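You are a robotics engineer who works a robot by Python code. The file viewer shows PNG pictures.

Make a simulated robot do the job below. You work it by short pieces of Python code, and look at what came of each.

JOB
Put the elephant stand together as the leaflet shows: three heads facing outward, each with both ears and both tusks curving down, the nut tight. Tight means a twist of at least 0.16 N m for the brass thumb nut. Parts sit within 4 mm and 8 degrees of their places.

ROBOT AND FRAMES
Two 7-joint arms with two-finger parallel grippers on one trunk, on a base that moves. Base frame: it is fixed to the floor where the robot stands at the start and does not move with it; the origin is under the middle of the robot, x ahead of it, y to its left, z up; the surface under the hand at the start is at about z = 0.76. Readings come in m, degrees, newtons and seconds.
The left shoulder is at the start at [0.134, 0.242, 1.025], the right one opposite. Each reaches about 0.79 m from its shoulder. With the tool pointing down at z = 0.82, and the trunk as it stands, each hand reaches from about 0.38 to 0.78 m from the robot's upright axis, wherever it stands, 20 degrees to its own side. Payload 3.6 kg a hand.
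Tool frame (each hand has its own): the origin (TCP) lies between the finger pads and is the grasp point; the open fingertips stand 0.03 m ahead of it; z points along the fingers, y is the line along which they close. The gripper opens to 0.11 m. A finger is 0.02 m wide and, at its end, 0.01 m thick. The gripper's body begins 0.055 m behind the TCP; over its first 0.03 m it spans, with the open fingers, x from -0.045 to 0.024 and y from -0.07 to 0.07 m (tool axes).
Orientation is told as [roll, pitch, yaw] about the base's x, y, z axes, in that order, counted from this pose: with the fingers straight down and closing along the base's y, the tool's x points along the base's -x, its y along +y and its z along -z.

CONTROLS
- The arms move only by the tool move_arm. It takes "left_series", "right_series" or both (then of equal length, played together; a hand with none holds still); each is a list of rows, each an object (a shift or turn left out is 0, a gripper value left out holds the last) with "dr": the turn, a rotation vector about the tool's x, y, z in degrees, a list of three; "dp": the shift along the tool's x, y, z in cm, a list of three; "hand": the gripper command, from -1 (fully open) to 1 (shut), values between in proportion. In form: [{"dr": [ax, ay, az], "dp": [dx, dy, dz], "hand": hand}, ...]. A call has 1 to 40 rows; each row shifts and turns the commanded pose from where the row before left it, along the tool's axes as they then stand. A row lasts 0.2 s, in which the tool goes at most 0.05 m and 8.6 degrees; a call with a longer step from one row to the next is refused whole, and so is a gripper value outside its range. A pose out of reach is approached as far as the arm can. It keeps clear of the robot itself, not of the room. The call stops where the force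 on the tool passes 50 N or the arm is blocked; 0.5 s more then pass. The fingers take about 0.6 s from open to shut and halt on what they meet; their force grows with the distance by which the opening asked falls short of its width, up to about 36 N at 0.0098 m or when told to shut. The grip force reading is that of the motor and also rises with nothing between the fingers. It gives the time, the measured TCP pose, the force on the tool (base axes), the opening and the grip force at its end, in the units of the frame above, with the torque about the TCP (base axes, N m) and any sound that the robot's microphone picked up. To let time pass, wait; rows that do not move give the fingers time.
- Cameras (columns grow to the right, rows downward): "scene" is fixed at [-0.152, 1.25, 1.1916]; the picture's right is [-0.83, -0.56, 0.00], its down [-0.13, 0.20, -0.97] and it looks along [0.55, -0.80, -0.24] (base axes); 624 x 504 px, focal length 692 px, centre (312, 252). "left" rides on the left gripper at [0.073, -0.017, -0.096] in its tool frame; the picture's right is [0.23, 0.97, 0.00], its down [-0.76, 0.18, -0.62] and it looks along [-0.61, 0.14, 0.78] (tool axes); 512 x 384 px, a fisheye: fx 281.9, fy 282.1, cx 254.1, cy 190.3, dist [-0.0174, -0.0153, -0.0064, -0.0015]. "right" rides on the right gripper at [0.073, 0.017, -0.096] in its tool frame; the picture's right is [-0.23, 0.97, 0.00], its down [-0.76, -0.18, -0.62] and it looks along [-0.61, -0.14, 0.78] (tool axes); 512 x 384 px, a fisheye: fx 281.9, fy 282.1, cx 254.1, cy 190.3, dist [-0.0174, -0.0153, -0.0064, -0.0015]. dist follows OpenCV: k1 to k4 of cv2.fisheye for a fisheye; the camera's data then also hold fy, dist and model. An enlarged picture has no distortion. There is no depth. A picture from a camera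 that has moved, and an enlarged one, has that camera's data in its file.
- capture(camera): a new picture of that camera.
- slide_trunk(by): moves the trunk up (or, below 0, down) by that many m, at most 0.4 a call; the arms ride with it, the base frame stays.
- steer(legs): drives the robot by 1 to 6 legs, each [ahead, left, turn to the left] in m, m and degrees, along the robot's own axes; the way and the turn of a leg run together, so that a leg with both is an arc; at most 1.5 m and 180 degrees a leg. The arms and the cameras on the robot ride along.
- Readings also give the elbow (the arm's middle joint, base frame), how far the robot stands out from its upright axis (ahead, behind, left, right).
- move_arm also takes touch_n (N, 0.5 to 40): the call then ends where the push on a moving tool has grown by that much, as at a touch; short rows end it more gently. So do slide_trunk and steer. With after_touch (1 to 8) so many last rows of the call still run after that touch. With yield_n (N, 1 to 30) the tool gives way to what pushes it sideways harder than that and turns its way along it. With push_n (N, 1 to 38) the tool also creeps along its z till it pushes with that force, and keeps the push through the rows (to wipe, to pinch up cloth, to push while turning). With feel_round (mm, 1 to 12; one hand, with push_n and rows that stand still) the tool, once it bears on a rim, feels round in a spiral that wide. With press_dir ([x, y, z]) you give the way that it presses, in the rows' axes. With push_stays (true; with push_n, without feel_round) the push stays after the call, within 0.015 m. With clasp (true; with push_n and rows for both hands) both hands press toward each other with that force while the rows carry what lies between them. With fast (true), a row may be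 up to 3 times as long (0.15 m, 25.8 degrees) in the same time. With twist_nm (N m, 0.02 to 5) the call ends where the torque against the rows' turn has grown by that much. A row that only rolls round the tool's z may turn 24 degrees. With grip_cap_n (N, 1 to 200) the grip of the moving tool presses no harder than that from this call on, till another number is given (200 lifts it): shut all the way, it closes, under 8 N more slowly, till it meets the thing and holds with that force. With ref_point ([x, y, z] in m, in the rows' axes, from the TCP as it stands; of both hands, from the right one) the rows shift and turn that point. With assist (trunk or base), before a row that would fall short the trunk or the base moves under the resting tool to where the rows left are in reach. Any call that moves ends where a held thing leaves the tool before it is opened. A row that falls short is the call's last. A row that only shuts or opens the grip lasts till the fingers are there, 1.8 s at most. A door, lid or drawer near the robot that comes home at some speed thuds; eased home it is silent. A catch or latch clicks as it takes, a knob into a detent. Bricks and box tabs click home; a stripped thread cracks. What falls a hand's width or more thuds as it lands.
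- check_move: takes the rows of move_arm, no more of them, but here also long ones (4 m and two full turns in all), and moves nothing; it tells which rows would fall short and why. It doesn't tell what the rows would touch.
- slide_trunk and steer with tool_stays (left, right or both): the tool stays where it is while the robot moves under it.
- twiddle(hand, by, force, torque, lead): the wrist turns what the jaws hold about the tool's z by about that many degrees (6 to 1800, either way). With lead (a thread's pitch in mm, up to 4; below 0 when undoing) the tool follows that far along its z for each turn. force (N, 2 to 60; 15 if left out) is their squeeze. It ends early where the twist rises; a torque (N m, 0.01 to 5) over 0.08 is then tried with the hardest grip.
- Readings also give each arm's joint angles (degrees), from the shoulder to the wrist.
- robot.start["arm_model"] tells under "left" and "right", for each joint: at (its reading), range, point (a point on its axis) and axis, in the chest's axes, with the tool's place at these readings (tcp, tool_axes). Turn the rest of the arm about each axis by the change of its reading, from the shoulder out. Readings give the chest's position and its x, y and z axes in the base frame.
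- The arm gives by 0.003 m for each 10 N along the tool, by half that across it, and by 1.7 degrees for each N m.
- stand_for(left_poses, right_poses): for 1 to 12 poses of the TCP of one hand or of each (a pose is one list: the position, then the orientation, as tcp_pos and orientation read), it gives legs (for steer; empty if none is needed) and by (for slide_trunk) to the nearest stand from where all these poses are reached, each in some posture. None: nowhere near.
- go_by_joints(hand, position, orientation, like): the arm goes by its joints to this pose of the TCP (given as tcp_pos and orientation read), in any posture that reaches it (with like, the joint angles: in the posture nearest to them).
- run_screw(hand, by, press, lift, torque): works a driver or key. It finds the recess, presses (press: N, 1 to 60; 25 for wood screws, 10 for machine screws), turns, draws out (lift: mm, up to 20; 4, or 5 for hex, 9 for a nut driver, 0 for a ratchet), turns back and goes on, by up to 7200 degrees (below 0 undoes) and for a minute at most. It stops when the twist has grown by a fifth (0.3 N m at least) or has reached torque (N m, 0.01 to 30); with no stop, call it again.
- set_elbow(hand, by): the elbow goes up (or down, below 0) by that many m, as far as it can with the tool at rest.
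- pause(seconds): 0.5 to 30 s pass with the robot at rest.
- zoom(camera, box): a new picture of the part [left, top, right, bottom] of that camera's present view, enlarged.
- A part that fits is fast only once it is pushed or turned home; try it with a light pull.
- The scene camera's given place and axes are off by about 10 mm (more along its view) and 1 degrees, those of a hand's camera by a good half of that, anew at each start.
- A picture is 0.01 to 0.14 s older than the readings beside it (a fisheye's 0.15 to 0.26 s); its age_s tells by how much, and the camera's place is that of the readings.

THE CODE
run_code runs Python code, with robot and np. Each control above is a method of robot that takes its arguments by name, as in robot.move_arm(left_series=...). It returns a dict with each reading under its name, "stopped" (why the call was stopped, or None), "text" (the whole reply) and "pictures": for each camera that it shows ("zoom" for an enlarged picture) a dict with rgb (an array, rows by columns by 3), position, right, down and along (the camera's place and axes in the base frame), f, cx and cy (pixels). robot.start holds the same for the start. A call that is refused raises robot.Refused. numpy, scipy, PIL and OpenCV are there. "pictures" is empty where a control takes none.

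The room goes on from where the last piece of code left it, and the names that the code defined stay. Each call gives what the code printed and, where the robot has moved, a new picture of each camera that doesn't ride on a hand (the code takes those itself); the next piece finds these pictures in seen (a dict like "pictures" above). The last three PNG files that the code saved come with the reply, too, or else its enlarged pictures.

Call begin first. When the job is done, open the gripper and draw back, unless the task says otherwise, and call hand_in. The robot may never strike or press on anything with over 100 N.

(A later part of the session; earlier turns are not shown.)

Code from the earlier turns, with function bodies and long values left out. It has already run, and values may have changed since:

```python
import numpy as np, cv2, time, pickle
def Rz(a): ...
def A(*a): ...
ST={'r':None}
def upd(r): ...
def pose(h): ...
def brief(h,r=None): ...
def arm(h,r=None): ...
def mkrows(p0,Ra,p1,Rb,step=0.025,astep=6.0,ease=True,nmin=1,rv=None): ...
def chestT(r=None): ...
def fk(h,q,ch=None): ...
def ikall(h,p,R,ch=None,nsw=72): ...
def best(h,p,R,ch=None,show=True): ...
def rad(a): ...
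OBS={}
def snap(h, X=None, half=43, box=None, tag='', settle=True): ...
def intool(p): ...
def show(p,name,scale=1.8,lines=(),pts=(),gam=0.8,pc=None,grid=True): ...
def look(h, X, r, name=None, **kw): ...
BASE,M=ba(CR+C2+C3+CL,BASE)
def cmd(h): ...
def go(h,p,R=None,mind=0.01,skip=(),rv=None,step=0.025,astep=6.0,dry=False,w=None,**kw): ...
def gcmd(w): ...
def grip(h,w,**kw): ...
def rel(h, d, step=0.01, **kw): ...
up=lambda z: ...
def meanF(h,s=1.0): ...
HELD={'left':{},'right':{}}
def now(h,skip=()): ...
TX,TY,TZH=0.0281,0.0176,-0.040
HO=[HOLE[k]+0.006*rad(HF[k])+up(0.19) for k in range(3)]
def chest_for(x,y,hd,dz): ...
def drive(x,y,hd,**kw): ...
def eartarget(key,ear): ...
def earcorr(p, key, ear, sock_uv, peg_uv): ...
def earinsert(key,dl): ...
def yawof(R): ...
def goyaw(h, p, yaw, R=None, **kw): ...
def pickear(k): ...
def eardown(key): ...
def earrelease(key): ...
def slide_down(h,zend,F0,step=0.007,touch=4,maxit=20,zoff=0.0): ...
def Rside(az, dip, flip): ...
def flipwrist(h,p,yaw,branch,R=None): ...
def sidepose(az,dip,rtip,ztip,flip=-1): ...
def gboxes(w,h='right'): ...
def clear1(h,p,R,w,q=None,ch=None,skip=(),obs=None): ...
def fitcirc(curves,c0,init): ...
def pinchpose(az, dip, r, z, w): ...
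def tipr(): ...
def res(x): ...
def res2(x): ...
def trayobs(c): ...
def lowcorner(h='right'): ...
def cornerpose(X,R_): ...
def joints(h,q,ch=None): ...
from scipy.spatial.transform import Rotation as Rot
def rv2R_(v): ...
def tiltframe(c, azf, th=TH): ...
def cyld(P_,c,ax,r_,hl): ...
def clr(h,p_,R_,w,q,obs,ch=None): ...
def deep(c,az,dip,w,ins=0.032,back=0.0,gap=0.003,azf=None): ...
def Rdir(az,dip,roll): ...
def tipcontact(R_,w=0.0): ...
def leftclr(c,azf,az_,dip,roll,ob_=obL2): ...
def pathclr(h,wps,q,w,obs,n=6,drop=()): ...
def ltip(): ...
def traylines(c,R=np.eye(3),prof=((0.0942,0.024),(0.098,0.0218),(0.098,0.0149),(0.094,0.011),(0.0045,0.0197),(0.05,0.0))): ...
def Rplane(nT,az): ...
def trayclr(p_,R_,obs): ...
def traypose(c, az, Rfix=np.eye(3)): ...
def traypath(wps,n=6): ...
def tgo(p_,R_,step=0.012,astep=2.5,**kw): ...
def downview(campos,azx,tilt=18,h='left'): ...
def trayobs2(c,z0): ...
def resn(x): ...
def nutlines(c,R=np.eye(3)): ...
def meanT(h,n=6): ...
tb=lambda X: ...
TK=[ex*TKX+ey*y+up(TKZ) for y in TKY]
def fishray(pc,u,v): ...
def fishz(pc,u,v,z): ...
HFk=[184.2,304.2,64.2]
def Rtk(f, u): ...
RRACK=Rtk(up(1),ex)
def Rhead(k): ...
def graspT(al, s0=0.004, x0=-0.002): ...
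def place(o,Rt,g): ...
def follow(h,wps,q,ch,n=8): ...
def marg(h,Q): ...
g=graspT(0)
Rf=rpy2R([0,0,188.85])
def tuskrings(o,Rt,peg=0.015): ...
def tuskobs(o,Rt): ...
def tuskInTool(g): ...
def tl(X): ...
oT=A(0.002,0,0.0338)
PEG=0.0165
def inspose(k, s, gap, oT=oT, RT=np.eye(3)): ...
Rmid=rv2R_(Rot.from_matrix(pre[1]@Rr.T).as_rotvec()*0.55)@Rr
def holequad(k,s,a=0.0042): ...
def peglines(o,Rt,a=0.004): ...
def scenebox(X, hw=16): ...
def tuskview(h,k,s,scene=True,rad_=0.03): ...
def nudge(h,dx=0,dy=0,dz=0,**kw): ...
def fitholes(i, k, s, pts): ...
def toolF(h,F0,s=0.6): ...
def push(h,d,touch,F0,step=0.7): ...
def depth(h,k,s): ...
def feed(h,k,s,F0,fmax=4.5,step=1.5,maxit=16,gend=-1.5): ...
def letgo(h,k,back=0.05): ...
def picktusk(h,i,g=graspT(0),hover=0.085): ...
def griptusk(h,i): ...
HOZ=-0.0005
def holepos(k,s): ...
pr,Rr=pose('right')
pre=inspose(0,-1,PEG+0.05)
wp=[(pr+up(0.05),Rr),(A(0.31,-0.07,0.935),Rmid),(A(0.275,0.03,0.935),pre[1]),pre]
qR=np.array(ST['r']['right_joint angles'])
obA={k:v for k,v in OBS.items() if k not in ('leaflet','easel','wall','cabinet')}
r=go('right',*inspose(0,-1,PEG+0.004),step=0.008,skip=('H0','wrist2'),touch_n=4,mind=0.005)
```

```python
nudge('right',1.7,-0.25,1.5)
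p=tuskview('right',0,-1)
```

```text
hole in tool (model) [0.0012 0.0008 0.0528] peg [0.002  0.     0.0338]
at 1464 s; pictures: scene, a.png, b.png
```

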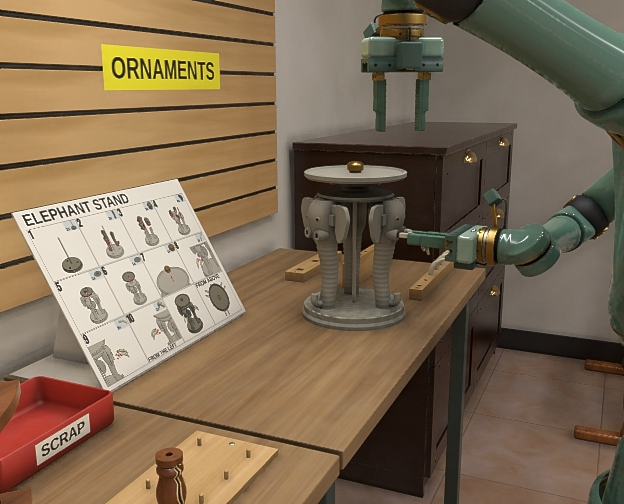

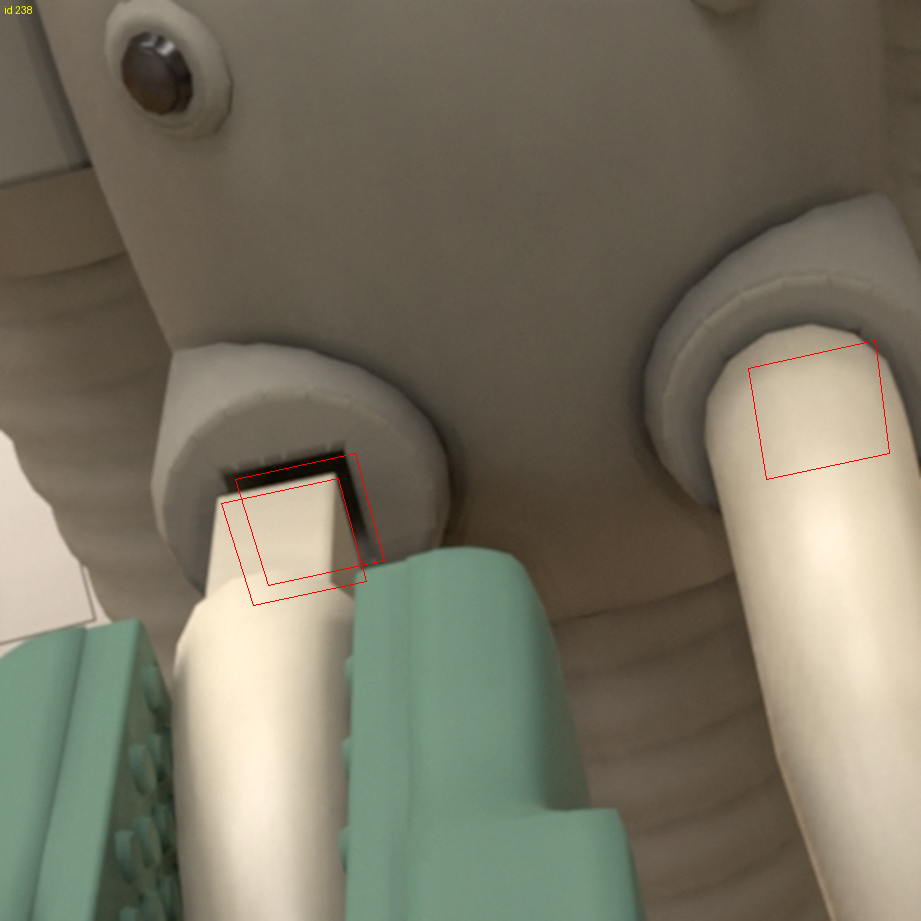

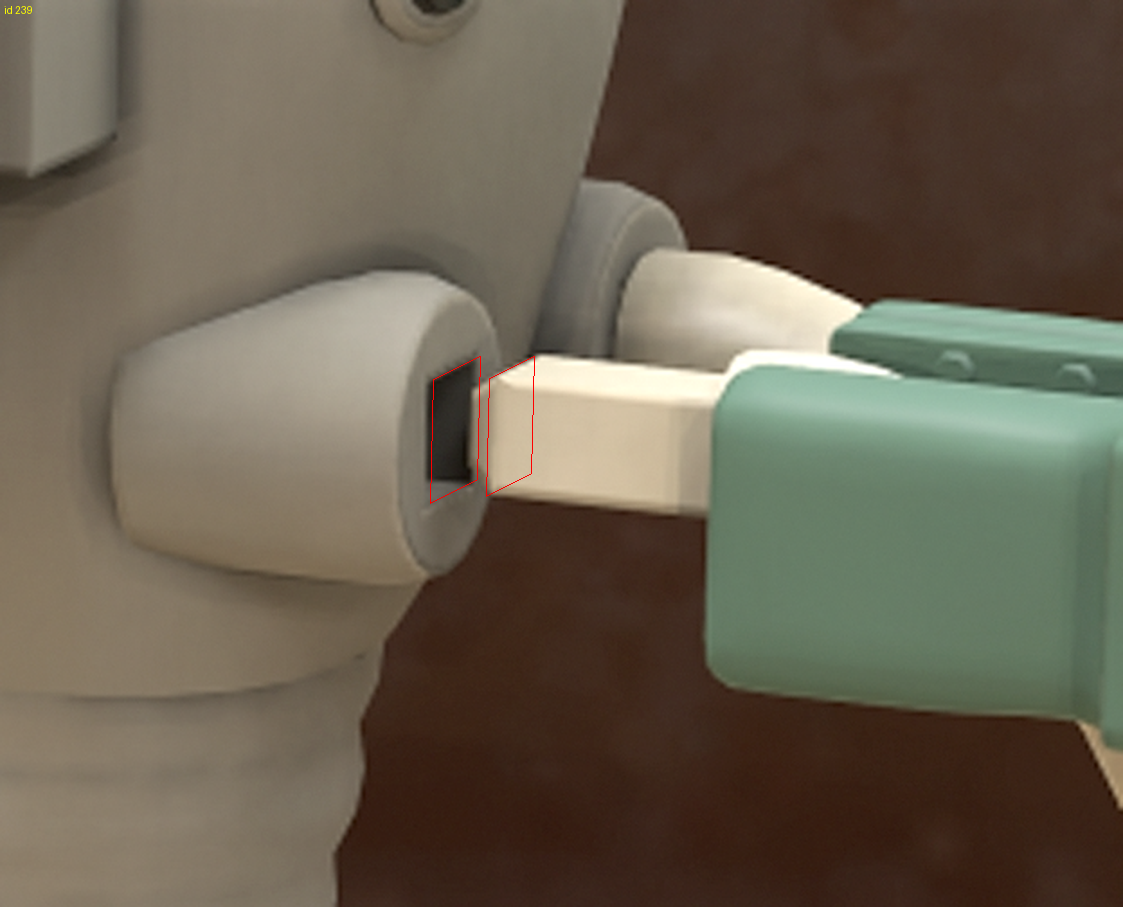

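```python
nudge('right',-0.8,0.2,0)
FR2=meanF('right',1)
pz=snap('scene',box=scenebox(holepos(0,-1)+rad(HFk[0])*0.008)); show(pz,'b.png',scale=1.8,lines=[holequad(0,-1)])
f=feed('right',0,-1,FR2,fmax=3.5,step=1.6,gend=-3,maxit=22)
p=look('right',holepos(0,-1),0.02); show(p,'a.png',grid=False)
```

```text
gap 19.1 [-0.1  0.2 -0.4] []
gap 16.3 [-0.2 -0.  -0.4] []
gap 14.2 [ 0.  -0.1 -0.2] []
gap 13.1 [ 0.4 -0.1 -0.2] []
gap 12.5 [-0.6 -0.3 -0.2] []
gap 9.6 [-0.6  0.1 -0.3] []
gap 8.2 [-1.6 -0.4 -0.7] []
gap 5.1 [-2.1 -0.7 -0.4] []
gap 4.7 [-1.9  0.1 -0.7] []
gap 3.5 [-0.3 -0.8 -0.1] []
gap 1.6 [ 0.2  0.3 -0.6] []
gap -0.0 [ 1.8 -0.2 -0.6] []
gap 0.1 [ 1.7 -0.7 -1.5] []
gap 0.0 [-0.6  0.5 -6.5] []
at 1483 s; pictures: scene, b.png, a.png
```

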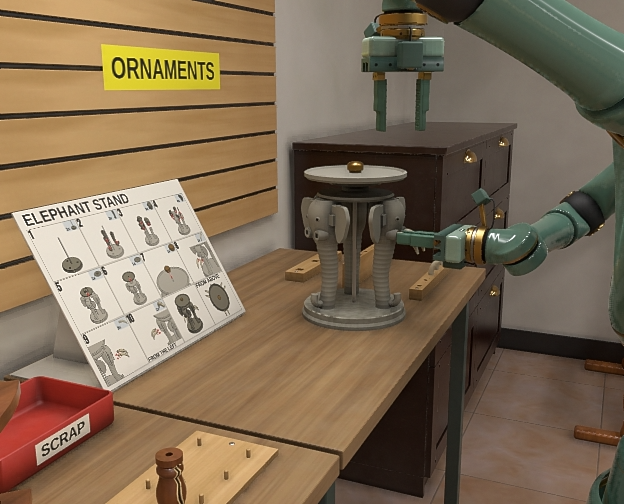

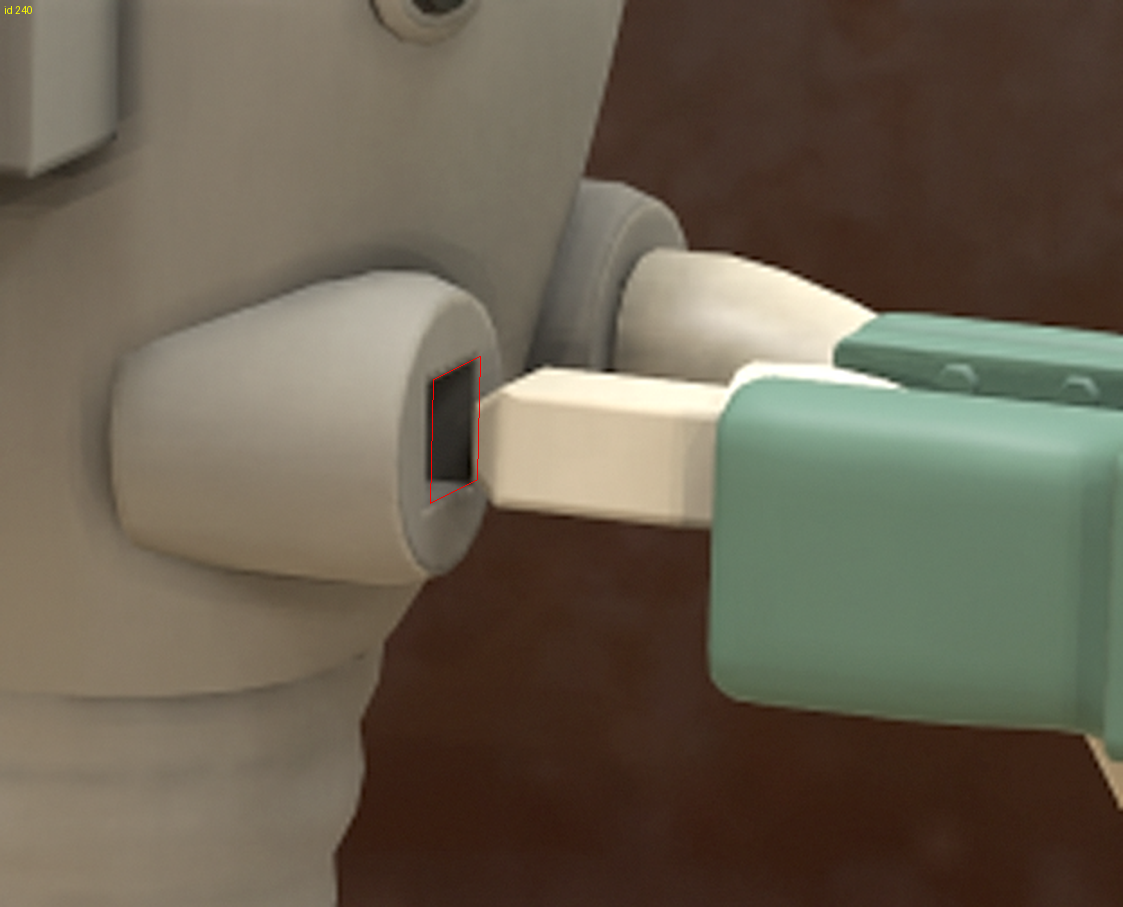

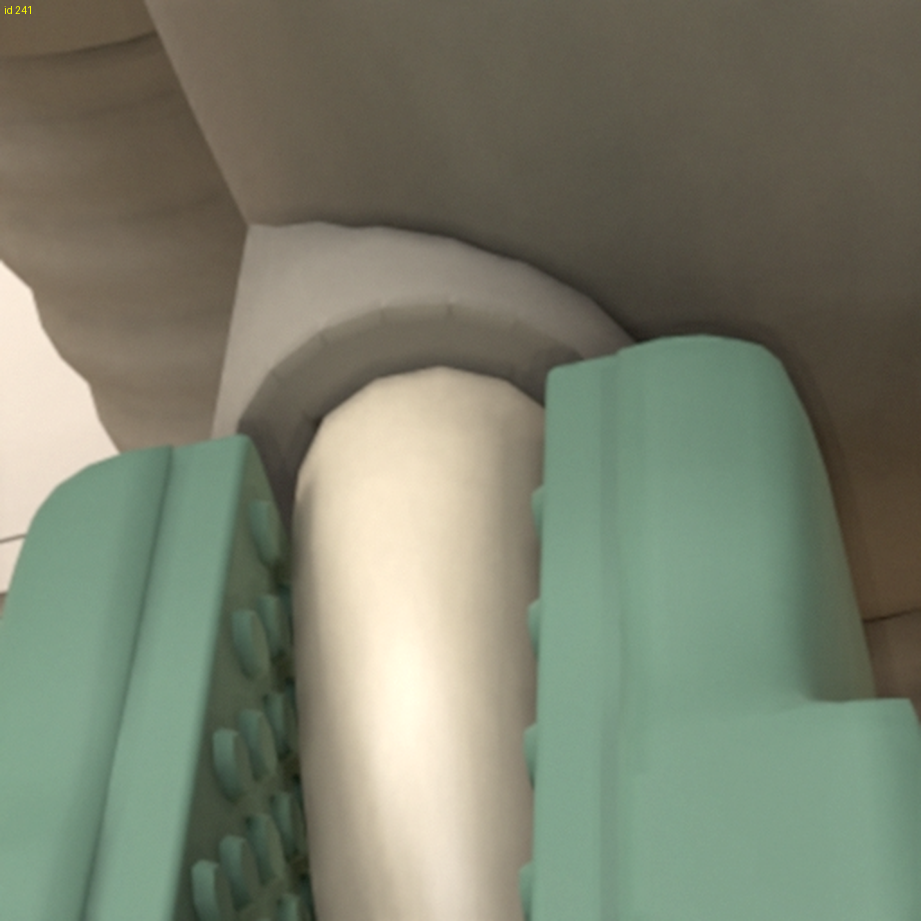

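```python
nudge('right',0,0,-0.9); letgo('right',0,0.065); HELD['right']={}
OBS['T0-1']=tuskobs(holepos(0,-1),Rhead(0))
pz=snap('scene',box=scenebox(holepos(0,-1)+rad(HFk[0])*0.016-up(0.008),20)); show(pz,'b.png',scale=1.8,lines=tuskrings(holepos(0,-1),Rhead(0))+tuskrings(holepos(0,1),Rhead(0))[-1:])
p=look('right',holepos(0,1)*0.5+holepos(0,-1)*0.5,0.04); show(p,'a.png',grid=False)
```

```text
right pos [0.295  0.0942 0.931 ] rpy [55.4, 89.9, -120.5] F [0.4, -0.1, 0.0] T [0.03, 0.0, -0.02] w 0.0196 g 0.0 stop None
at 1489 s; pictures: scene, b.png, a.png
```

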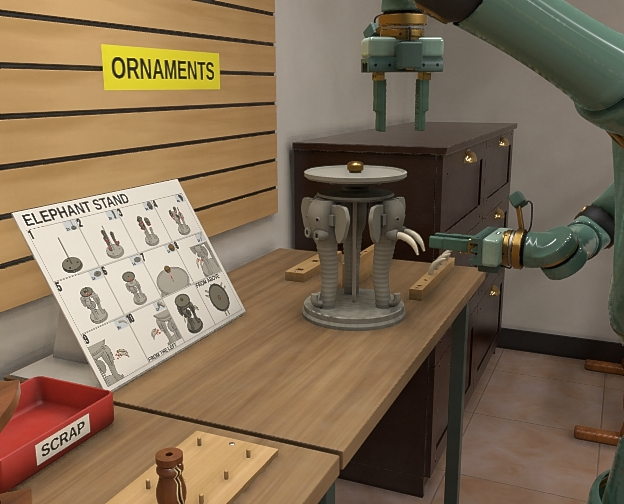

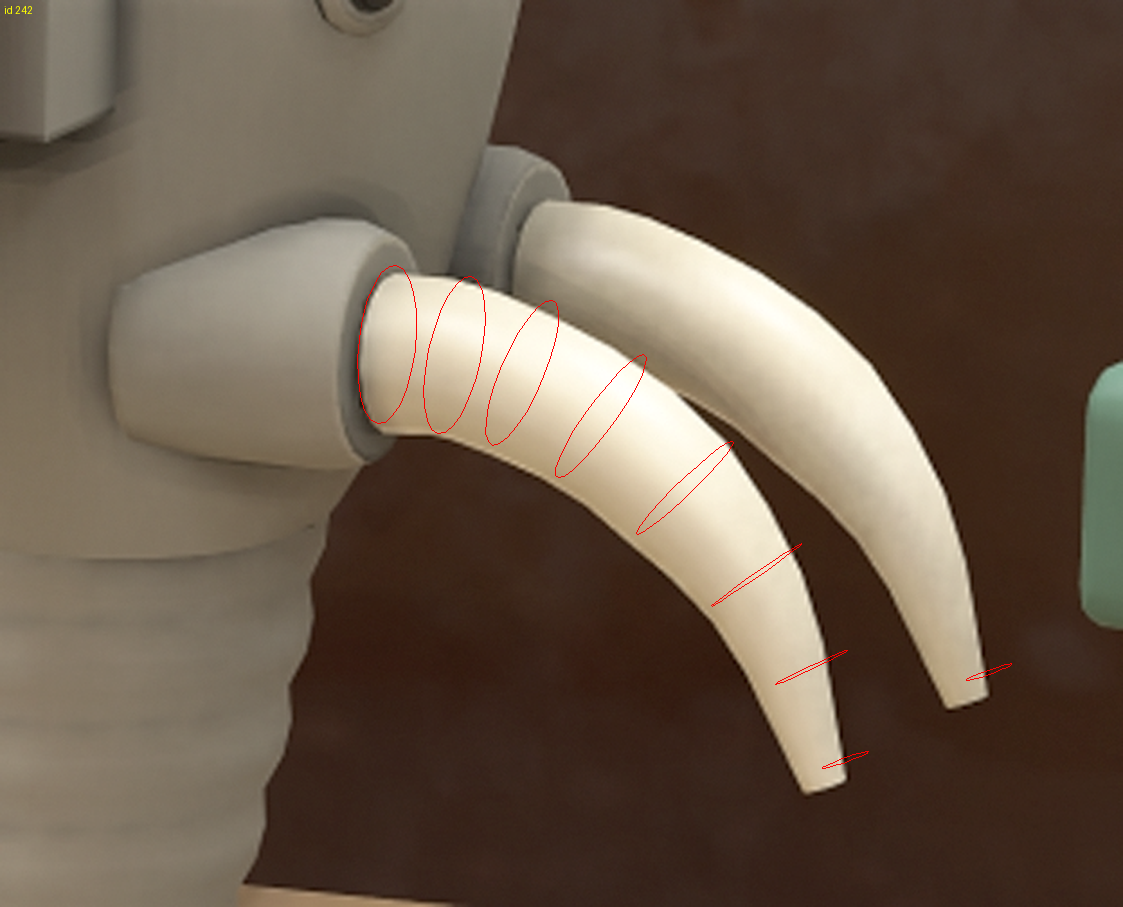

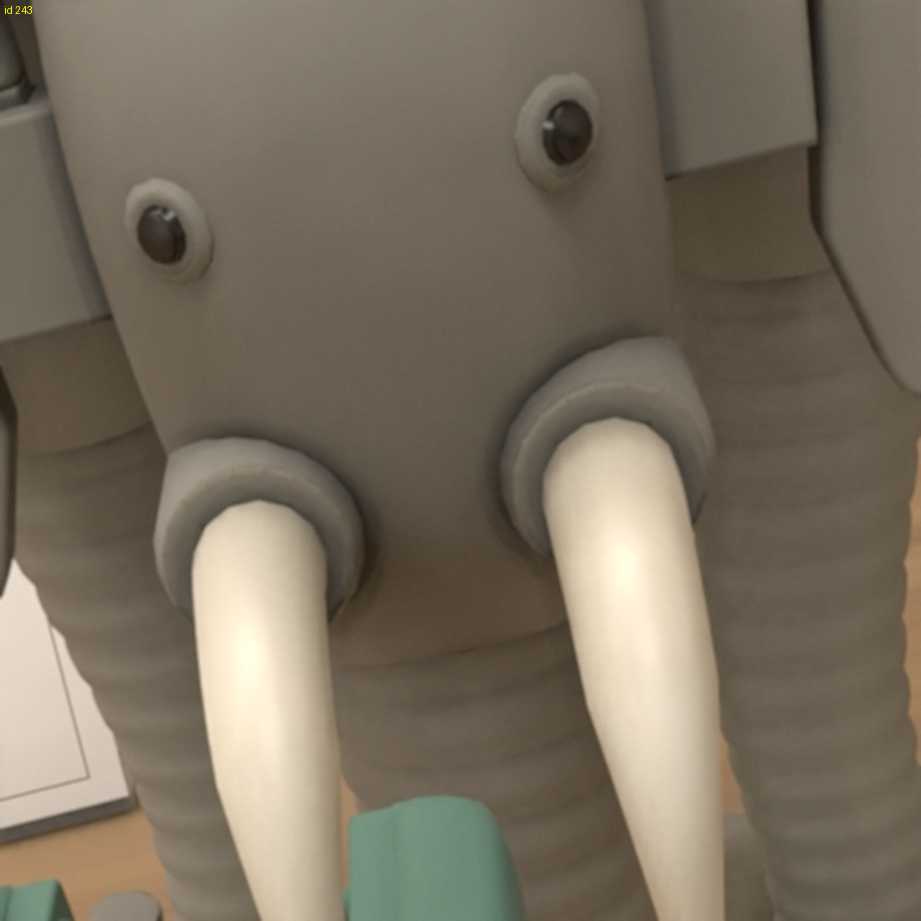

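```python
def slerpR(Ra,Rb,t): return rv2R_(Rot.from_matrix(Rb@Ra.T).as_rotvec()*t)@Ra
pk=place(TK[5],RRACK,g); pre=inspose(1,1,PEG+0.04); ins=inspose(1,-1,0)
print(pre[0],np.degrees(np.linalg.norm(Rot.from_matrix(pre[1]@pk[1].T).as_rotvec())))
out=[]
for st in [(0.05,0.0,10,0.15),(0.05,-0.08,10,0.15),(0.0,-0.05,10,0.1),(0.05,0.0,10,0.05),(0.08,-0.05,25,0.15)]:
    ch=chest_for(*st)
    for br,q_ in (('W+',A(50,70,-50,130,-135,110,15)),('W-',A(50,70,-50,130,130,-115,-100))):
        Q=follow('right',[pk,(pk[0]+up(0.12),pk[1]),pre,ins],q_,ch,n=7)
        print(st,br,None if Q is None else (Q[0].round(0).tolist(),Q[-1].round(0).tolist(),marg('right',Q).round(0).tolist(),np.abs(np.diff(Q,axis=0)).max().round(0)))
```

```text
[ 0.6126 -0.0561  0.9317] 135.56730664099942
(0.05, 0.0, 10, 0.15) W+ None
(0.05, 0.0, 10, 0.15) W- None
(0.05, -0.08, 10, 0.15) W+ None
(0.05, -0.08, 10, 0.15) W- None
(0.0, -0.05, 10, 0.1) W+ None
(0.0, -0.05, 10, 0.1) W- None
(0.05, 0.0, 10, 0.05) W+ ([48.0, 97.0, -51.0, 133.0, -124.0, 86.0, 16.0], [56.0, 35.0, -37.0, 86.0, -74.0, 104.0, -110.0], [89.0, 47.0, 95.0, 9.0, 40.0, 42.0, 48.0], np.float64(42.0))
(0.05, 0.0, 10, 0.05) W- ([48.0, 97.0, -51.0, 133.0, 106.0, -86.0, -114.0], [102.0, 45.0, -113.0, 86.0, -19.0, 88.0, -142.0], [68.0, 38.0, 34.0, 9.0, 0.0, 16.0, 3.0], np.float64(254.0))
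(0.08, -0.05, 25, 0.15) W+ None
(0.08, -0.05, 25, 0.15) W- None
at 1489 s; pictures: none, as the robot has not moved
```

```python
for st in [(0.0,0.08,10,0.05),(0.03,0.08,5,0.05),(0.0,0.05,0,0.05),(0.0,0.05,10,0.0),(0.03,0.1,10,0.1),(0.05,0.06,0,0.15)]:
    ch=chest_for(*st)
    for br,q_ in (('W+',A(50,70,-50,130,-135,110,15)),):
        Q=follow('right',[pk,(pk[0]+up(0.07),pk[1]),(A(0.56,-0.2,0.94),slerpR(pk[1],pre[1],0.5)),pre,ins],q_,ch,n=6)
        print(st,br,None if Q is None else (Q[0].round(0).tolist(),Q[-1].round(0).tolist(),marg('right',Q).round(0).tolist(),np.abs(np.diff(Q,axis=0)).max().round(0)))
```

```text
(0.0, 0.08, 10, 0.05) W+ ([48.0, 97.0, -51.0, 114.0, -116.0, 84.0, -3.0], [61.0, 37.0, -34.0, 69.0, -85.0, 127.0, -128.0], [87.0, 46.0, 86.0, 28.0, 48.0, 12.0, 12.0], np.float64(57.0))
(0.03, 0.08, 5, 0.05) W+ ([54.0, 92.0, -53.0, 118.0, -123.0, 91.0, -4.0], [60.0, 32.0, -34.0, 73.0, -86.0, 125.0, -123.0], [93.0, 51.0, 94.0, 24.0, 41.0, 20.0, 23.0], np.float64(23.0))
(0.0, 0.05, 0, 0.05) W+ None
(0.0, 0.05, 10, 0.0) W+ ([69.0, 100.0, -59.0, 123.0, -118.0, 96.0, -3.0], [62.0, 34.0, -26.0, 81.0, -83.0, 120.0, -111.0], [89.0, 46.0, 88.0, 21.0, 46.0, 30.0, 41.0], np.float64(18.0))
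(0.03, 0.1, 10, 0.1) W+ ([59.0, 96.0, -73.0, 111.0, -118.0, 76.0, -2.0], [101.0, 42.0, -131.0, 66.0, -126.0, -117.0, 91.0], [69.0, 46.0, 2.0, 27.0, 38.0, 4.0, 3.0], np.float64(309.0))
(0.05, 0.06, 0, 0.15) W+ None
at 1489 s; pictures: none, as the robot has not moved
```

```python
go('right',A(0.275,0.03,0.94),pose('right')[1]); go('right',A(0.28,-0.10,0.96),Rmid); go('right',A(0.27,-0.26,1.03),Rf)
pf=A(0.27,-0.26,1.05)
b=best('right',pf,Rf); qf=b['S+W+'][0]; q=np.array(ST['r']['right_joint angles']); print(q)
pts=np.array([fk('right',q+(qf-q)*t)[0] for t in np.linspace(0,1,11)]); print(pts.round(2))
assert np.hypot(pts[:,0]-BASE[0],pts[:,1]-BASE[1]).min()>0.24 and pts[:,0].max()<0.48
r=robot.go_by_joints(hand='right',position=[float(a) for a in pf],orientation=[0.0,0.0,188.85-360],like=[float(a) for a in qf]); upd(r); brief('right'); arm('right')
```

```text
S+W+ [  92   63  -70  115 -135  131   -9] m 29 el [ 0.06 -0.45  1.17]
   S+W- [ 127   62 -113  115  136 -105 -110] m 28 el [ 0.05 -0.45  1.25]
   S-W+ [ -39  122   49  115 -100   94    6] m 25 el [ 0.04 -0.43  1.29]
   S-W- [ -39  122   49  115  136  -94 -118] m 25 el [ 0.04 -0.43  1.29]
[  83.7   62.4  -63.8  116.   137.1 -131.2  -93.9]
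[[ 0.27 -0.26  1.03]
 [ 0.34 -0.25  1.05]
 [ 0.41 -0.24  1.1 ]
 [ 0.45 -0.22  1.17]
 [ 0.44 -0.18  1.25]
 [ 0.39 -0.13  1.28]
 [ 0.34 -0.08  1.25]
 [ 0.3  -0.08  1.18]
 [ 0.28 -0.12  1.11]
 [ 0.28 -0.19  1.06]
 [ 0.27 -0.26  1.05]]
Traceback (most recent call last):
  File "code207", line 5, in <module>
    assert np.hypot(pts[:,0]-BASE[0],pts[:,1]-BASE[1]).min()>0.24 and pts[:,0].max()<0.48
           ^^^^^^^^^^^^^^^^^^^^^^^^^^^^^^^^^^^^^^^^^^^^^^^^^^^^^^^^^^^^^^^^^^^^^^^^^^^^^^
AssertionError
at 1495 s; pictures: scene
```

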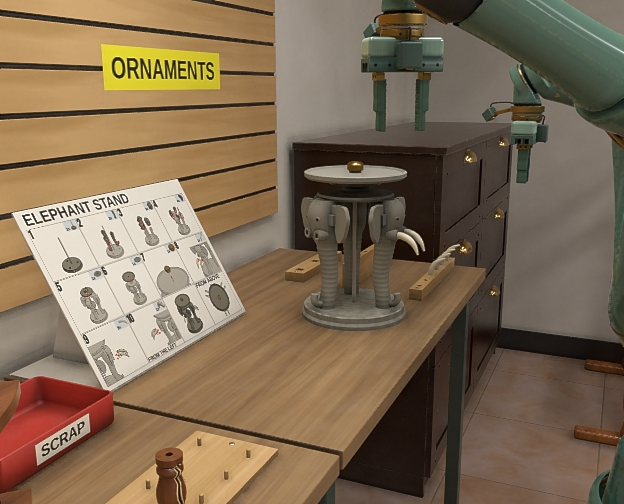

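```python
r=robot.go_by_joints(hand='right',position=[float(a) for a in pf],orientation=[0.0,0.0,188.85-360],like=[float(a) for a in qf]); upd(r); brief('right'); arm('right')
go('right',A(0.25,-0.33,1.06),Rf)
go('left',A(0.27,0.38,1.2),pose('left')[1])
r=robot.slide_trunk(by=-0.12); upd(r); brief('right'); brief('left')
def ride(p_,st):
    x,y,hd=ST['r']['robot x, y, heading']; return A(st[0],st[1],0)+Rz(st[2]-hd)@(p_-A(x,y,0))
print(ride(pose('right')[0],(0.03,0.04,10)),ride(pose('left')[0],(0.03,0.04,10)))
```

```text
right pos [ 0.2712 -0.2605  1.0502] rpy [-0.2, 0.1, -171.1] F [-0.2, 1.1, 0.6] T [0.01, 0.03, 0.0] w 0.0196 g 0.1 stop None
right q [94.0, 63.3, -72.3, 115.7, -132.2, 129.0, -7.6] elbow [0.0578, -0.4476, 1.1746] chest [-0.0814, 0.0732, 1.1813]
right pos [ 0.248  -0.3297  0.9419] rpy [0.0, -0.2, -171.0] F [0.8, -0.9, -0.4] T [0.01, 0.01, 0.02] w 0.0196 g 0.1 stop None
left pos [0.2683 0.3802 1.0808] rpy [0.0, 0.5, 133.7] F [-1.3, -0.2, 0.6] T [-0.03, -0.03, 0.01] w 0.0496 g 0.0 stop None
[ 0.5053 -0.2565  0.9419] [0.3424 0.4347 1.0808]
at 1506 s; pictures: scene
```

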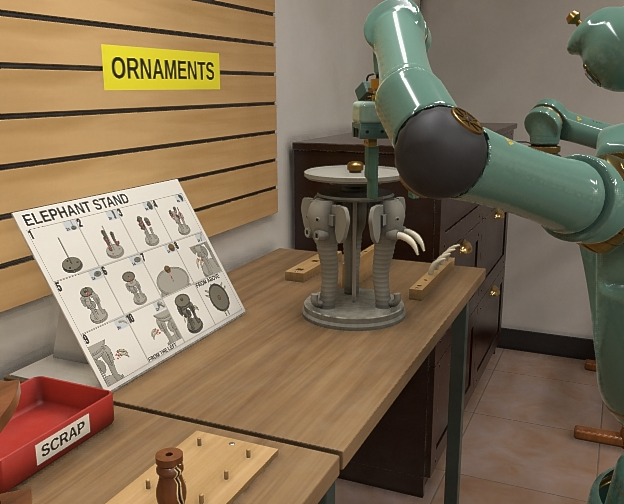

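```python
r=drive(0.03,0.04,10); brief('right'); arm('right'); arm('left'); print(now('right'),now('left'))
picktusk('right',5); arm('right')
```

```text
robot [0.0244, 0.0383, 9.7] None
right pos [ 0.5024 -0.2566  0.9404] rpy [0.4, -0.2, -156.3] F [-0.4, 0.0, -0.5] T [0.03, 0.0, 0.03] w 0.0196 g 0.0 stop None
right q [91.2, 80.0, -58.2, 124.1, -132.5, 134.0, -19.2] elbow [0.3163, -0.4623, 1.0508] chest [0.1274, 0.0564, 1.0615]
left q [150.2, 72.6, -94.7, 120.6, -120.9, 151.2, -49.9] elbow [0.1413, 0.5979, 1.139] chest [0.1274, 0.0564, 1.0615]
clearance now (0.0959, 'cabinet', 'fore')
clearance now (0.233, 'trayS', 'cam')
None None
right pos [ 0.4656 -0.3352  0.8173] rpy [0.0, 0.0, -171.3] F [-0.4, -0.2, -0.1] T [0.02, -0.05, -0.03] w 0.0274 g 0.0 stop None
right q [76.5, 98.6, -73.0, 126.4, -121.6, 92.4, 2.6] elbow [0.2292, -0.4902, 1.0722] chest [0.1273, 0.0564, 1.0615]
at 1516 s; pictures: scene, a.png
```

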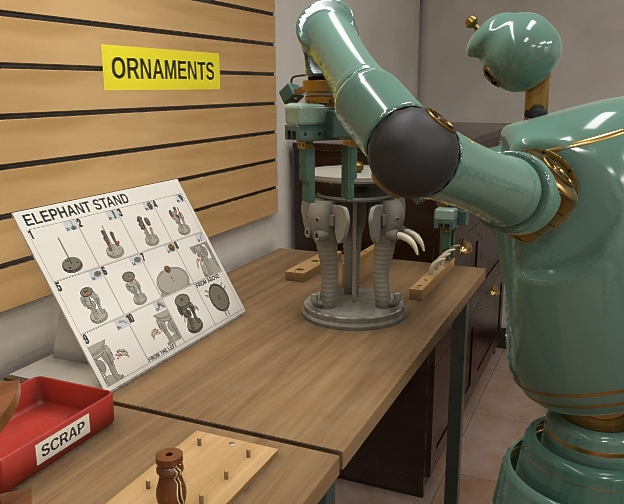

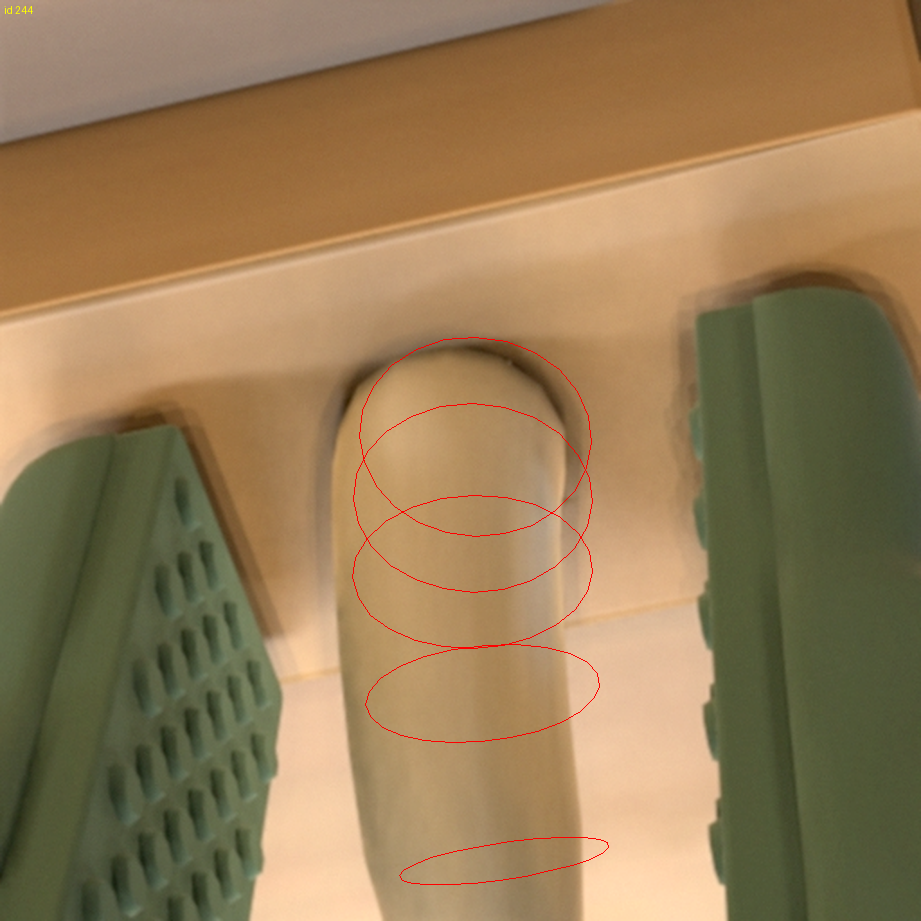

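```python
nudge('right',0,-0.8,0); griptusk('right',5)
pr,Rr=pose('right'); pre=inspose(1,1,PEG+0.045)
wp=[(pr+up(0.04),Rr),(A(0.57,-0.2,0.94),slerpR(Rr,pre[1],0.5)),pre]
qR=np.array(ST['r']['right_joint angles']); obA={k:v for k,v in OBS.items() if k not in ('leaflet','easel')}
pathclr('right',wp+[inspose(1,1,0)],qR,0.012,obA)
rows=[]; p_,R_=cmd('right')
for p2,R2 in wp+[inspose(1,1,0)]: rows+=mkrows(p_,R_,p2,R2,step=0.04,astep=8); p_,R_=p2,R2
print(len(rows)); print(robot.check_move(right_series=rows)['text'][:600])
```

```text
right pos [ 0.466  -0.3353  0.8179] rpy [-0.1, -0.1, -171.3] F [-0.2, 0.5, 0.2] T [0.02, -0.03, 0.0] w 0.0117 g 36.1 stop None
right pos [ 0.4649 -0.3342  0.8534] rpy [-0.1, -0.1, -171.3] F [0.3, 0.0, 0.1] T [0.0, -0.02, 0.01] w 0.0117 g 35.7 stop None
[ 0.465 -0.334  0.894] (0.0313, 'tk4', 'f-', np.float64(0.17)) [  79.  100.  -60.  127. -119.  109.   -6.]
[ 0.57 -0.2   0.94] (0.0535, 'cabinet', 'fore', np.float64(1.0)) [ 51.  75. -24. 103. -84.  93. -53.]
[ 0.615 -0.06   0.932] (0.0304, 'tk4', 'upper', np.float64(0.83)) [  71.   34.  -41.   59.  -85.  131. -131.]
[ 0.581 -0.009  0.932] (-0.011, 'tk4', 'upper', np.float64(1.0)) [  61.   27.  -27.   73.  -90.  122. -116.]
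26
every row is in reach
at 1524 s; pictures: scene, a.png, b.png
```

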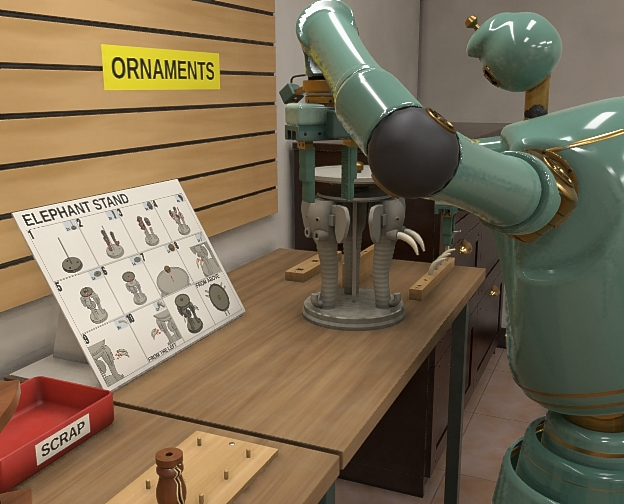

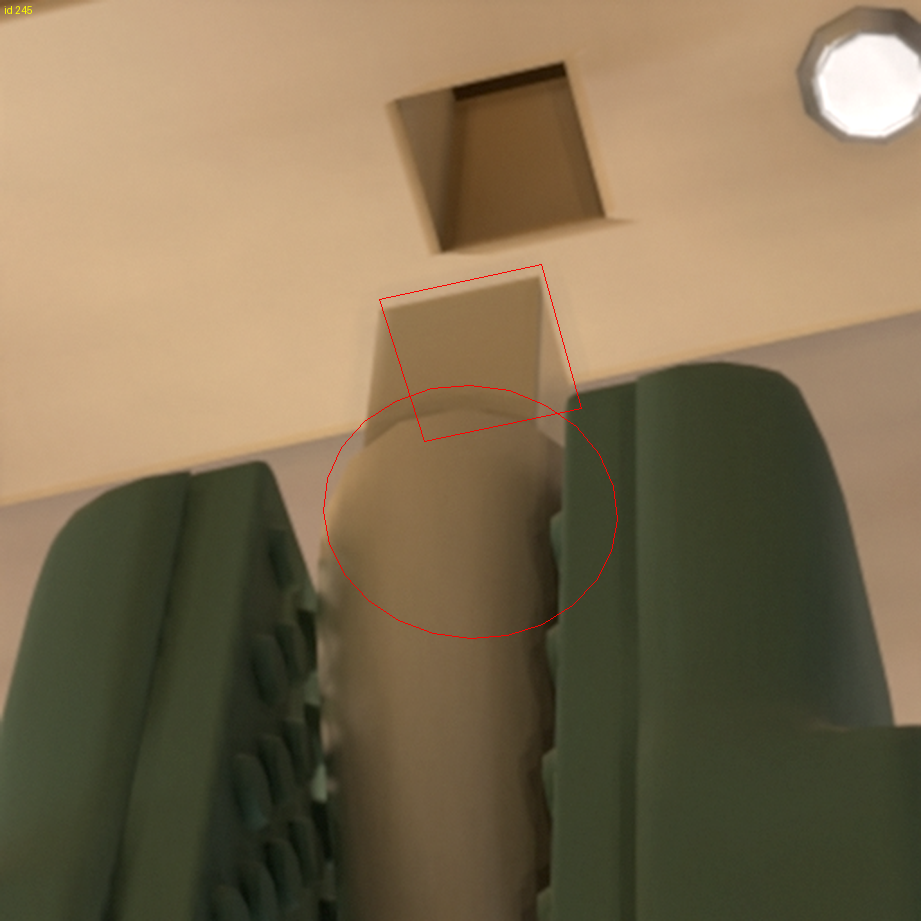

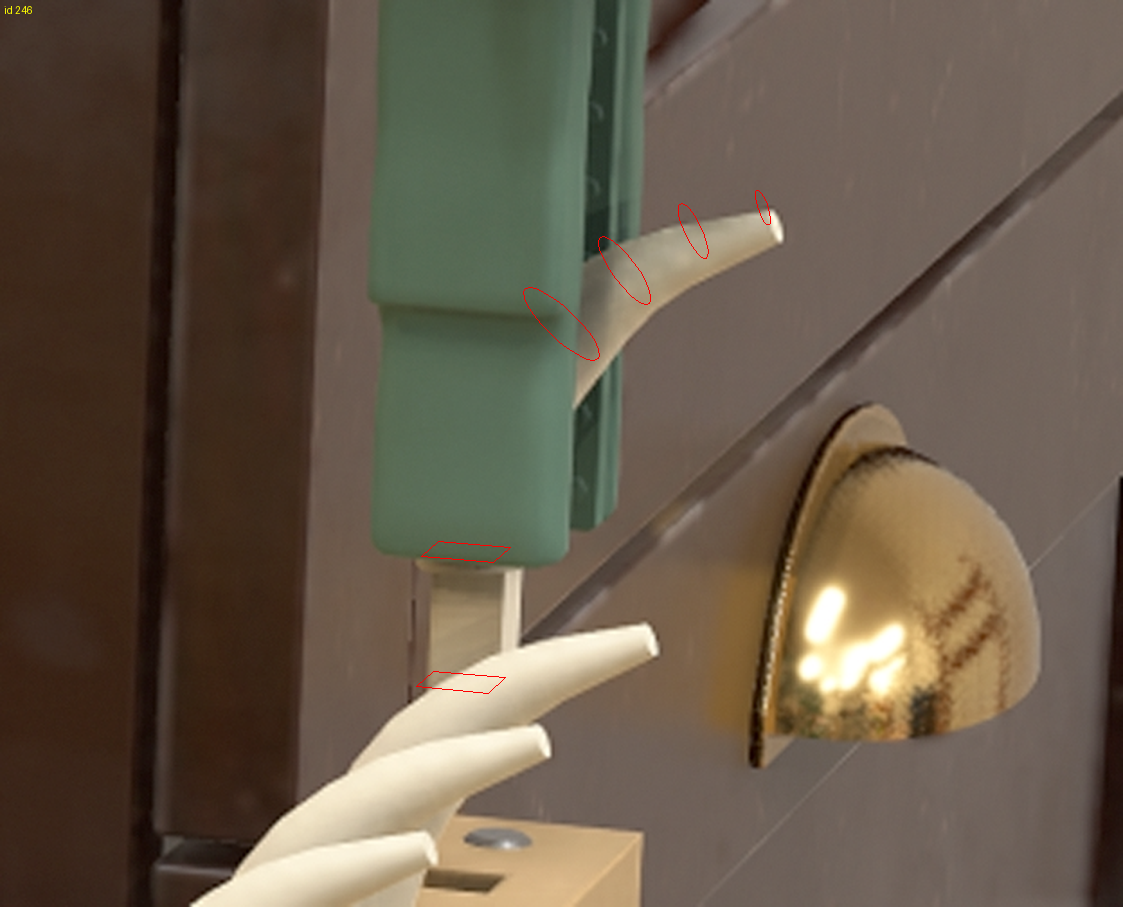

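```python
oT=A(0.0011,0,0.0343)
x_,y_,hd_=ST['r']['robot x, y, heading']; print(chest_for(x_,y_,hd_,0.03)[0],chestT()[0])
for st in [(x_,y_,hd_,0.03),(x_,y_,hd_,0.12),(0.05,-0.04,hd_,0.12)]:
  ch=chest_for(*st)
  for nm,ps in (('pre',inspose(1,1,PEG+0.045)),('ins',inspose(1,-1,0))):
    sol=ikall('right',ps[0],ps[1],ch)
    print(st,nm)
    for s_ in sol:
        q=s_[0]
        if q[5]>0 and q[1]<100 and q[2]<20:
            el=joints('right',q,ch)[0][3]
            if 0.88<el[2]<1.12: print('    ',q.round(0),el.round(3))
```

```text
[ 115.   33. -141.   58.  -16.  126. -169.] [ 0.48  -0.284  1.075]
     [ 113.   34. -136.   58.  -19.  124. -165.] [ 0.478 -0.291  1.068]
     [ 111.   36. -130.   58.  -22.  123. -162.] [ 0.475 -0.298  1.06 ]
     [ 109.   37. -125.   58.  -25.  122. -159.] [ 0.473 -0.303  1.051]
     [ 106.   39. -119.   58.  -29.  121. -156.] [ 0.47  -0.308  1.042]
     [ 104.   40. -112.   58.  -32.  120. -153.] [ 0.468 -0.312  1.033]
     [ 101.   40. -106.   58.  -36.  120. -150.] [ 0.466 -0.315  1.023]
     [  98.   41. -100.   58.  -40.  119. -147.] [ 0.463 -0.317  1.013]
     [  95.   41.  -93.   58.  -44.  120. -145.] [ 0.461 -0.319  1.003]
     [  92.   41.  -87.   58.  -48.  120. -143.] [ 0.458 -0.319  0.993]
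     [  89.   41.  -80.   58.  -53.  121. -140.] [ 0.456 -0.319  0.983]
     [  86.   40.  -74.   58.  -57.  121. -138.] [ 0.454 -0.317  0.972]
     [  83.   40.  -68.   58.  -62.  123. -137.] [ 0.451 -0.315  0.962]
(0.0244, 0.0383, 9.7, 0.03) ins
     [  76.   47.  -66.   83.  -51.  100. -123.] [ 0.423 -0.353  0.95 ]
     [  72.   46.  -59.   83.  -56.  102. -120.] [ 0.419 -0.349  0.936]
     [  68.   44.  -52.   83.  -60.  104. -118.] [ 0.416 -0.343  0.922]
     [  65.   42.  -46.   83.  -65.  106. -116.] [ 0.412 -0.337  0.909]
     [  62.   40.  -40.   83.  -70.  109. -115.] [ 0.409 -0.329  0.896]
     [  60.   37.  -35.   83.  -75.  112. -113.] [ 0.406 -0.319  0.884]
     [ 122.   39. -142.   83.   -7.  103. -161.] [ 0.464 -0.316  1.102]
     [ 119.   41. -136.   83.  -10.  101. -157.] [ 0.46  -0.325  1.091]
     [ 116.   43. -130.   83.  -13.  100. -153.] [ 0.457 -0.334  1.078]
     [ 113.   45. -124.   83.  -17.   98. -149.] [ 0.454 -0.341  1.065]
     [ 109.   47. -117.   83.  -20.   97. -145.] [ 0.45  -0.347  1.052]
     [ 104.   48. -110.   83.  -24.   97. -142.] [ 0.446 -0.352  1.038]
     [ 100.   49. -103.   83.  -28.   97. -138.] [ 0.442 -0.355  1.023]
     [  95.   49.  -95.   83.  -33.   97. -135.] [ 0.438 -0.358  1.009]
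     [  90.   50.  -88.   83.  -37.   97. -131.] [ 0.434 -0.359  0.994]
     [  85.   49.  -80.   83.  -42.   98. -128.] [ 0.431 -0.358  0.979]
     [  81.   49.  -73.   83.  -46.   99. -125.] [ 0.427 -0.356  0.964]
(0.0244, 0.0383, 9.7, 0.12) pre
(0.0244, 0.0383, 9.7, 0.12) ins
     [  63.   34.  -60.   58.  -70.  118. -139.] [ 0.399 -0.298  0.995]
     [  61.   33.  -54.   58.  -75.  120. -138.] [ 0.396 -0.294  0.986]
     [  59.   31.  -49.   58.  -80.  122. -138.] [ 0.392 -0.289  0.978]
     [  57.   30.  -43.   58.  -86.  125. -137.] [ 0.389 -0.283  0.97 ]
     [  55.   28.  -38.   58.  -92.  127. -137.] [ 0.385 -0.277  0.962]
     [  54.   26.  -33.   58.  -98.  131. -138.] [ 0.382 -0.269  0.955]
     [  52.   24.  -28.   58. -104.  134. -138.] [ 0.38  -0.262  0.949]
     [  51.   22.  -23.   58. -111.  138. -140.] [ 0.377 -0.253  0.943]
     [  50.   20.  -18.   58. -118.  142. -141.] [ 0.375 -0.244  0.938]
     [  50.   17.  -14.   58. -125.  147. -144.] [ 0.373 -0.235  0.934]
     [  49.   15.   -9.   58. -134.  153. -148.] [ 0.372 -0.225  0.93 ]
     [  49.   13.   -5.   58. -144.  160. -153.] [ 0.371 -0.215  0.927]
     [  98.   30. -137.   58.  -14.  115. -170.] [ 0.449 -0.273  1.112]
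     [  96.   31. -132.   58.  -17.  114. -167.] [ 0.446 -0.28   1.105]
     [  94.   33. -126.   58.  -21.  113. -164.] [ 0.443 -0.286  1.097]
     [  91.   34. -120.   58.  -24.  112. -161.] [ 0.439 -0.292  1.089]
     [  89.   35. -114.   58.  -28.  111. -158.] [ 0.436 -0.296  1.08 ]
     [  86.   36. -108.   58.  -33.  111. -155.] [ 0.432 -0.3    1.071]
     [  83.   37. -102.   58.  -37.  111. -153.] [ 0.428 -0.303  1.062]
     [  80.   37.  -96.   58.  -41.  111. -150.] [ 0.424 -0.305  1.052]
     [  77.   37.  -90.   58.  -46.  111. -148.] [ 0.42  -0.306  1.043]
     [  74.   37.  -84.   58.  -50.  112. -146.] [ 0.416 -0.306  1.033]
     [  72.   37.  -78.   58.  -55.  113. -144.] [ 0.411 -0.306  1.023]
     [  69.   36.  -72.   58.  -60.  114. -142.] [ 0.407 -0.304  1.014]
     [  66.   35.  -66.   58.  -65.  116. -141.] [ 0.403 -0.302  1.004]
(0.05, -0.04, 9.7, 0.12) pre
     [  71.   19.  -60.   35.  -80.  128. -149.] [ 0.455 -0.297  1.009]
     [  69.   19.  -55.   35.  -85.  130. -148.] [ 0.453 -0.294  1.005]
     [  68.   18.  -50.   35.  -91.  131. -148.] [ 0.451 -0.291  1.001]
     [  67.   17.  -44.   35.  -97.  133. -148.] [ 0.449 -0.288  0.997]
     [  66.   16.  -39.   35. -103.  135. -149.] [ 0.447 -0.284  0.993]
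     [  65.   14.  -34.   35. -109.  138. -150.] [ 0.446 -0.28   0.989]
     [  64.   13.  -29.   35. -115.  140. -151.] [ 0.444 -0.276  0.986]
     [  64.   12.  -25.   35. -122.  143. -152.] [ 0.443 -0.271  0.984]
     [  63.   11.  -20.   35. -129.  146. -154.] [ 0.441 -0.266  0.982]
     [  63.    9.  -15.   35. -136.  150. -156.] [ 0.44  -0.261  0.98 ]
     [  62.    8.  -10.   35. -144.  154. -159.] [ 0.439 -0.256  0.978]
     [  62.    6.   -5.   35. -153.  159. -163.] [ 0.438 -0.251  0.977]
     [  92.   16. -139.   35.  -12.  128. -171.] [ 0.482 -0.28   1.08 ]
     [  91.   17. -134.   35.  -16.  126. -169.] [ 0.48  -0.284  1.076]
     [  90.   18. -129.   35.  -20.  125. -167.] [ 0.479 -0.288  1.072]
     [  88.   19. -124.   35.  -24.  124. -165.] [ 0.478 -0.291  1.068]
     [  87.   20. -118.   35.  -28.  123. -163.] [ 0.476 -0.294  1.064]
     [  86.   20. -113.   35.  -32.  123. -161.] [ 0.475 -0.297  1.059]
     [  84.   21. -108.   35.  -36.  123. -159.] [ 0.473 -0.299  1.054]
     [  83.   21. -103.   35.  -41.  122. -157.] [ 0.471 -0.301  1.049]
     [  81.   21.  -97.   35.  -45.  122. -156.] [ 0.469 -0.302  1.044]
     [  80.   22.  -92.   35.  -50.  123. -154.] [ 0.467 -0.302  1.039]
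     [  78.   22.  -87.   35.  -54.  123. -153.] [ 0.465 -0.303  1.034]
     [  76.   21.  -81.   35.  -59.  124. -152.] [ 0.463 -0.303  1.029]
     [  75.   21.  -76.   35.  -64.  124. -151.] [ 0.461 -0.302  1.024]
     [  73.   21.  -71.   35.  -69.  125. -150.] [ 0.459 -0.301  1.019]
     [  72.   20.  -65.   35.  -75.  127. -149.] [ 0.457 -0.299  1.014]
(0.05, -0.04, 9.7, 0.12) ins
     [  66.   31.  -69.   66.  -56.   98. -130.] [ 0.434 -0.357  0.996]
     [  63.   30.  -64.   66.  -62.  100. -129.] [ 0.429 -0.353  0.986]
     [  61.   28.  -58.   66.  -67.  102. -127.] [ 0.423 -0.349  0.976]
     [  58.   27.  -53.   66.  -72.  105. -126.] [ 0.418 -0.344  0.966]
     [  56.   25.  -47.   66.  -78.  107. -125.] [ 0.413 -0.337  0.957]
     [  54.   23.  -42.   66.  -83.  110. -125.] [ 0.408 -0.33   0.949]
     [  52.   21.  -37.   66.  -89.  113. -124.] [ 0.403 -0.322  0.941]
     [  50.   19.  -33.   66.  -95.  116. -124.] [ 0.399 -0.314  0.934]
     [  49.   17.  -28.   66. -101.  120. -125.] [ 0.394 -0.304  0.927]
     [  48.   14.  -23.   66. -107.  124. -126.] [ 0.39  -0.294  0.922]
     [  47.   12.  -19.   66. -113.  128. -127.] [ 0.386 -0.284  0.917]
     [  46.    9.  -14.   66. -120.  133. -129.] [ 0.383 -0.273  0.913]
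     [  46.    7.  -10.   66. -127.  138. -132.] [ 0.38  -0.261  0.91 ]
     [  45.    4.   -6.   66. -135.  143. -135.] [ 0.377 -0.25   0.908]
     [  45.    2.   -2.   66. -144.  149. -140.] [ 0.375 -0.238  0.907]
     [  45.   -1.    3.   66. -155.  157. -146.] [ 0.373 -0.226  0.907]
     [  97.   25. -132.   66.   -5.   98. -161.] [ 0.481 -0.327  1.112]
     [  95.   27. -127.   66.   -9.   96. -158.] [ 0.478 -0.334  1.103]
     [  93.   28. -121.   66.  -13.   95. -154.] [ 0.475 -0.341  1.093]
     [  90.   30. -116.   66.  -17.   94. -151.] [ 0.471 -0.347  1.083]
     [  87.   31. -110.   66.  -22.   94. -148.] [ 0.467 -0.352  1.073]
     [  84.   31. -104.   66.  -26.   94. -145.] [ 0.463 -0.355  1.062]
     [  81.   32.  -99.   66.  -31.   94. -142.] [ 0.459 -0.358  1.051]
     [  78.   32.  -93.   66.  -36.   94. -140.] [ 0.454 -0.36   1.04 ]
     [  75.   32.  -87.   66.  -41.   95. -137.] [ 0.449 -0.361  1.029]
     [  72.   32.  -81.   66.  -46.   96. -135.] [ 0.444 -0.361  1.018]
     [  69.   31.  -75.   66.  -51.   97. -132.] [ 0.439 -0.359  1.007]
at 1524 s; pictures: none, as the robot has not moved
```

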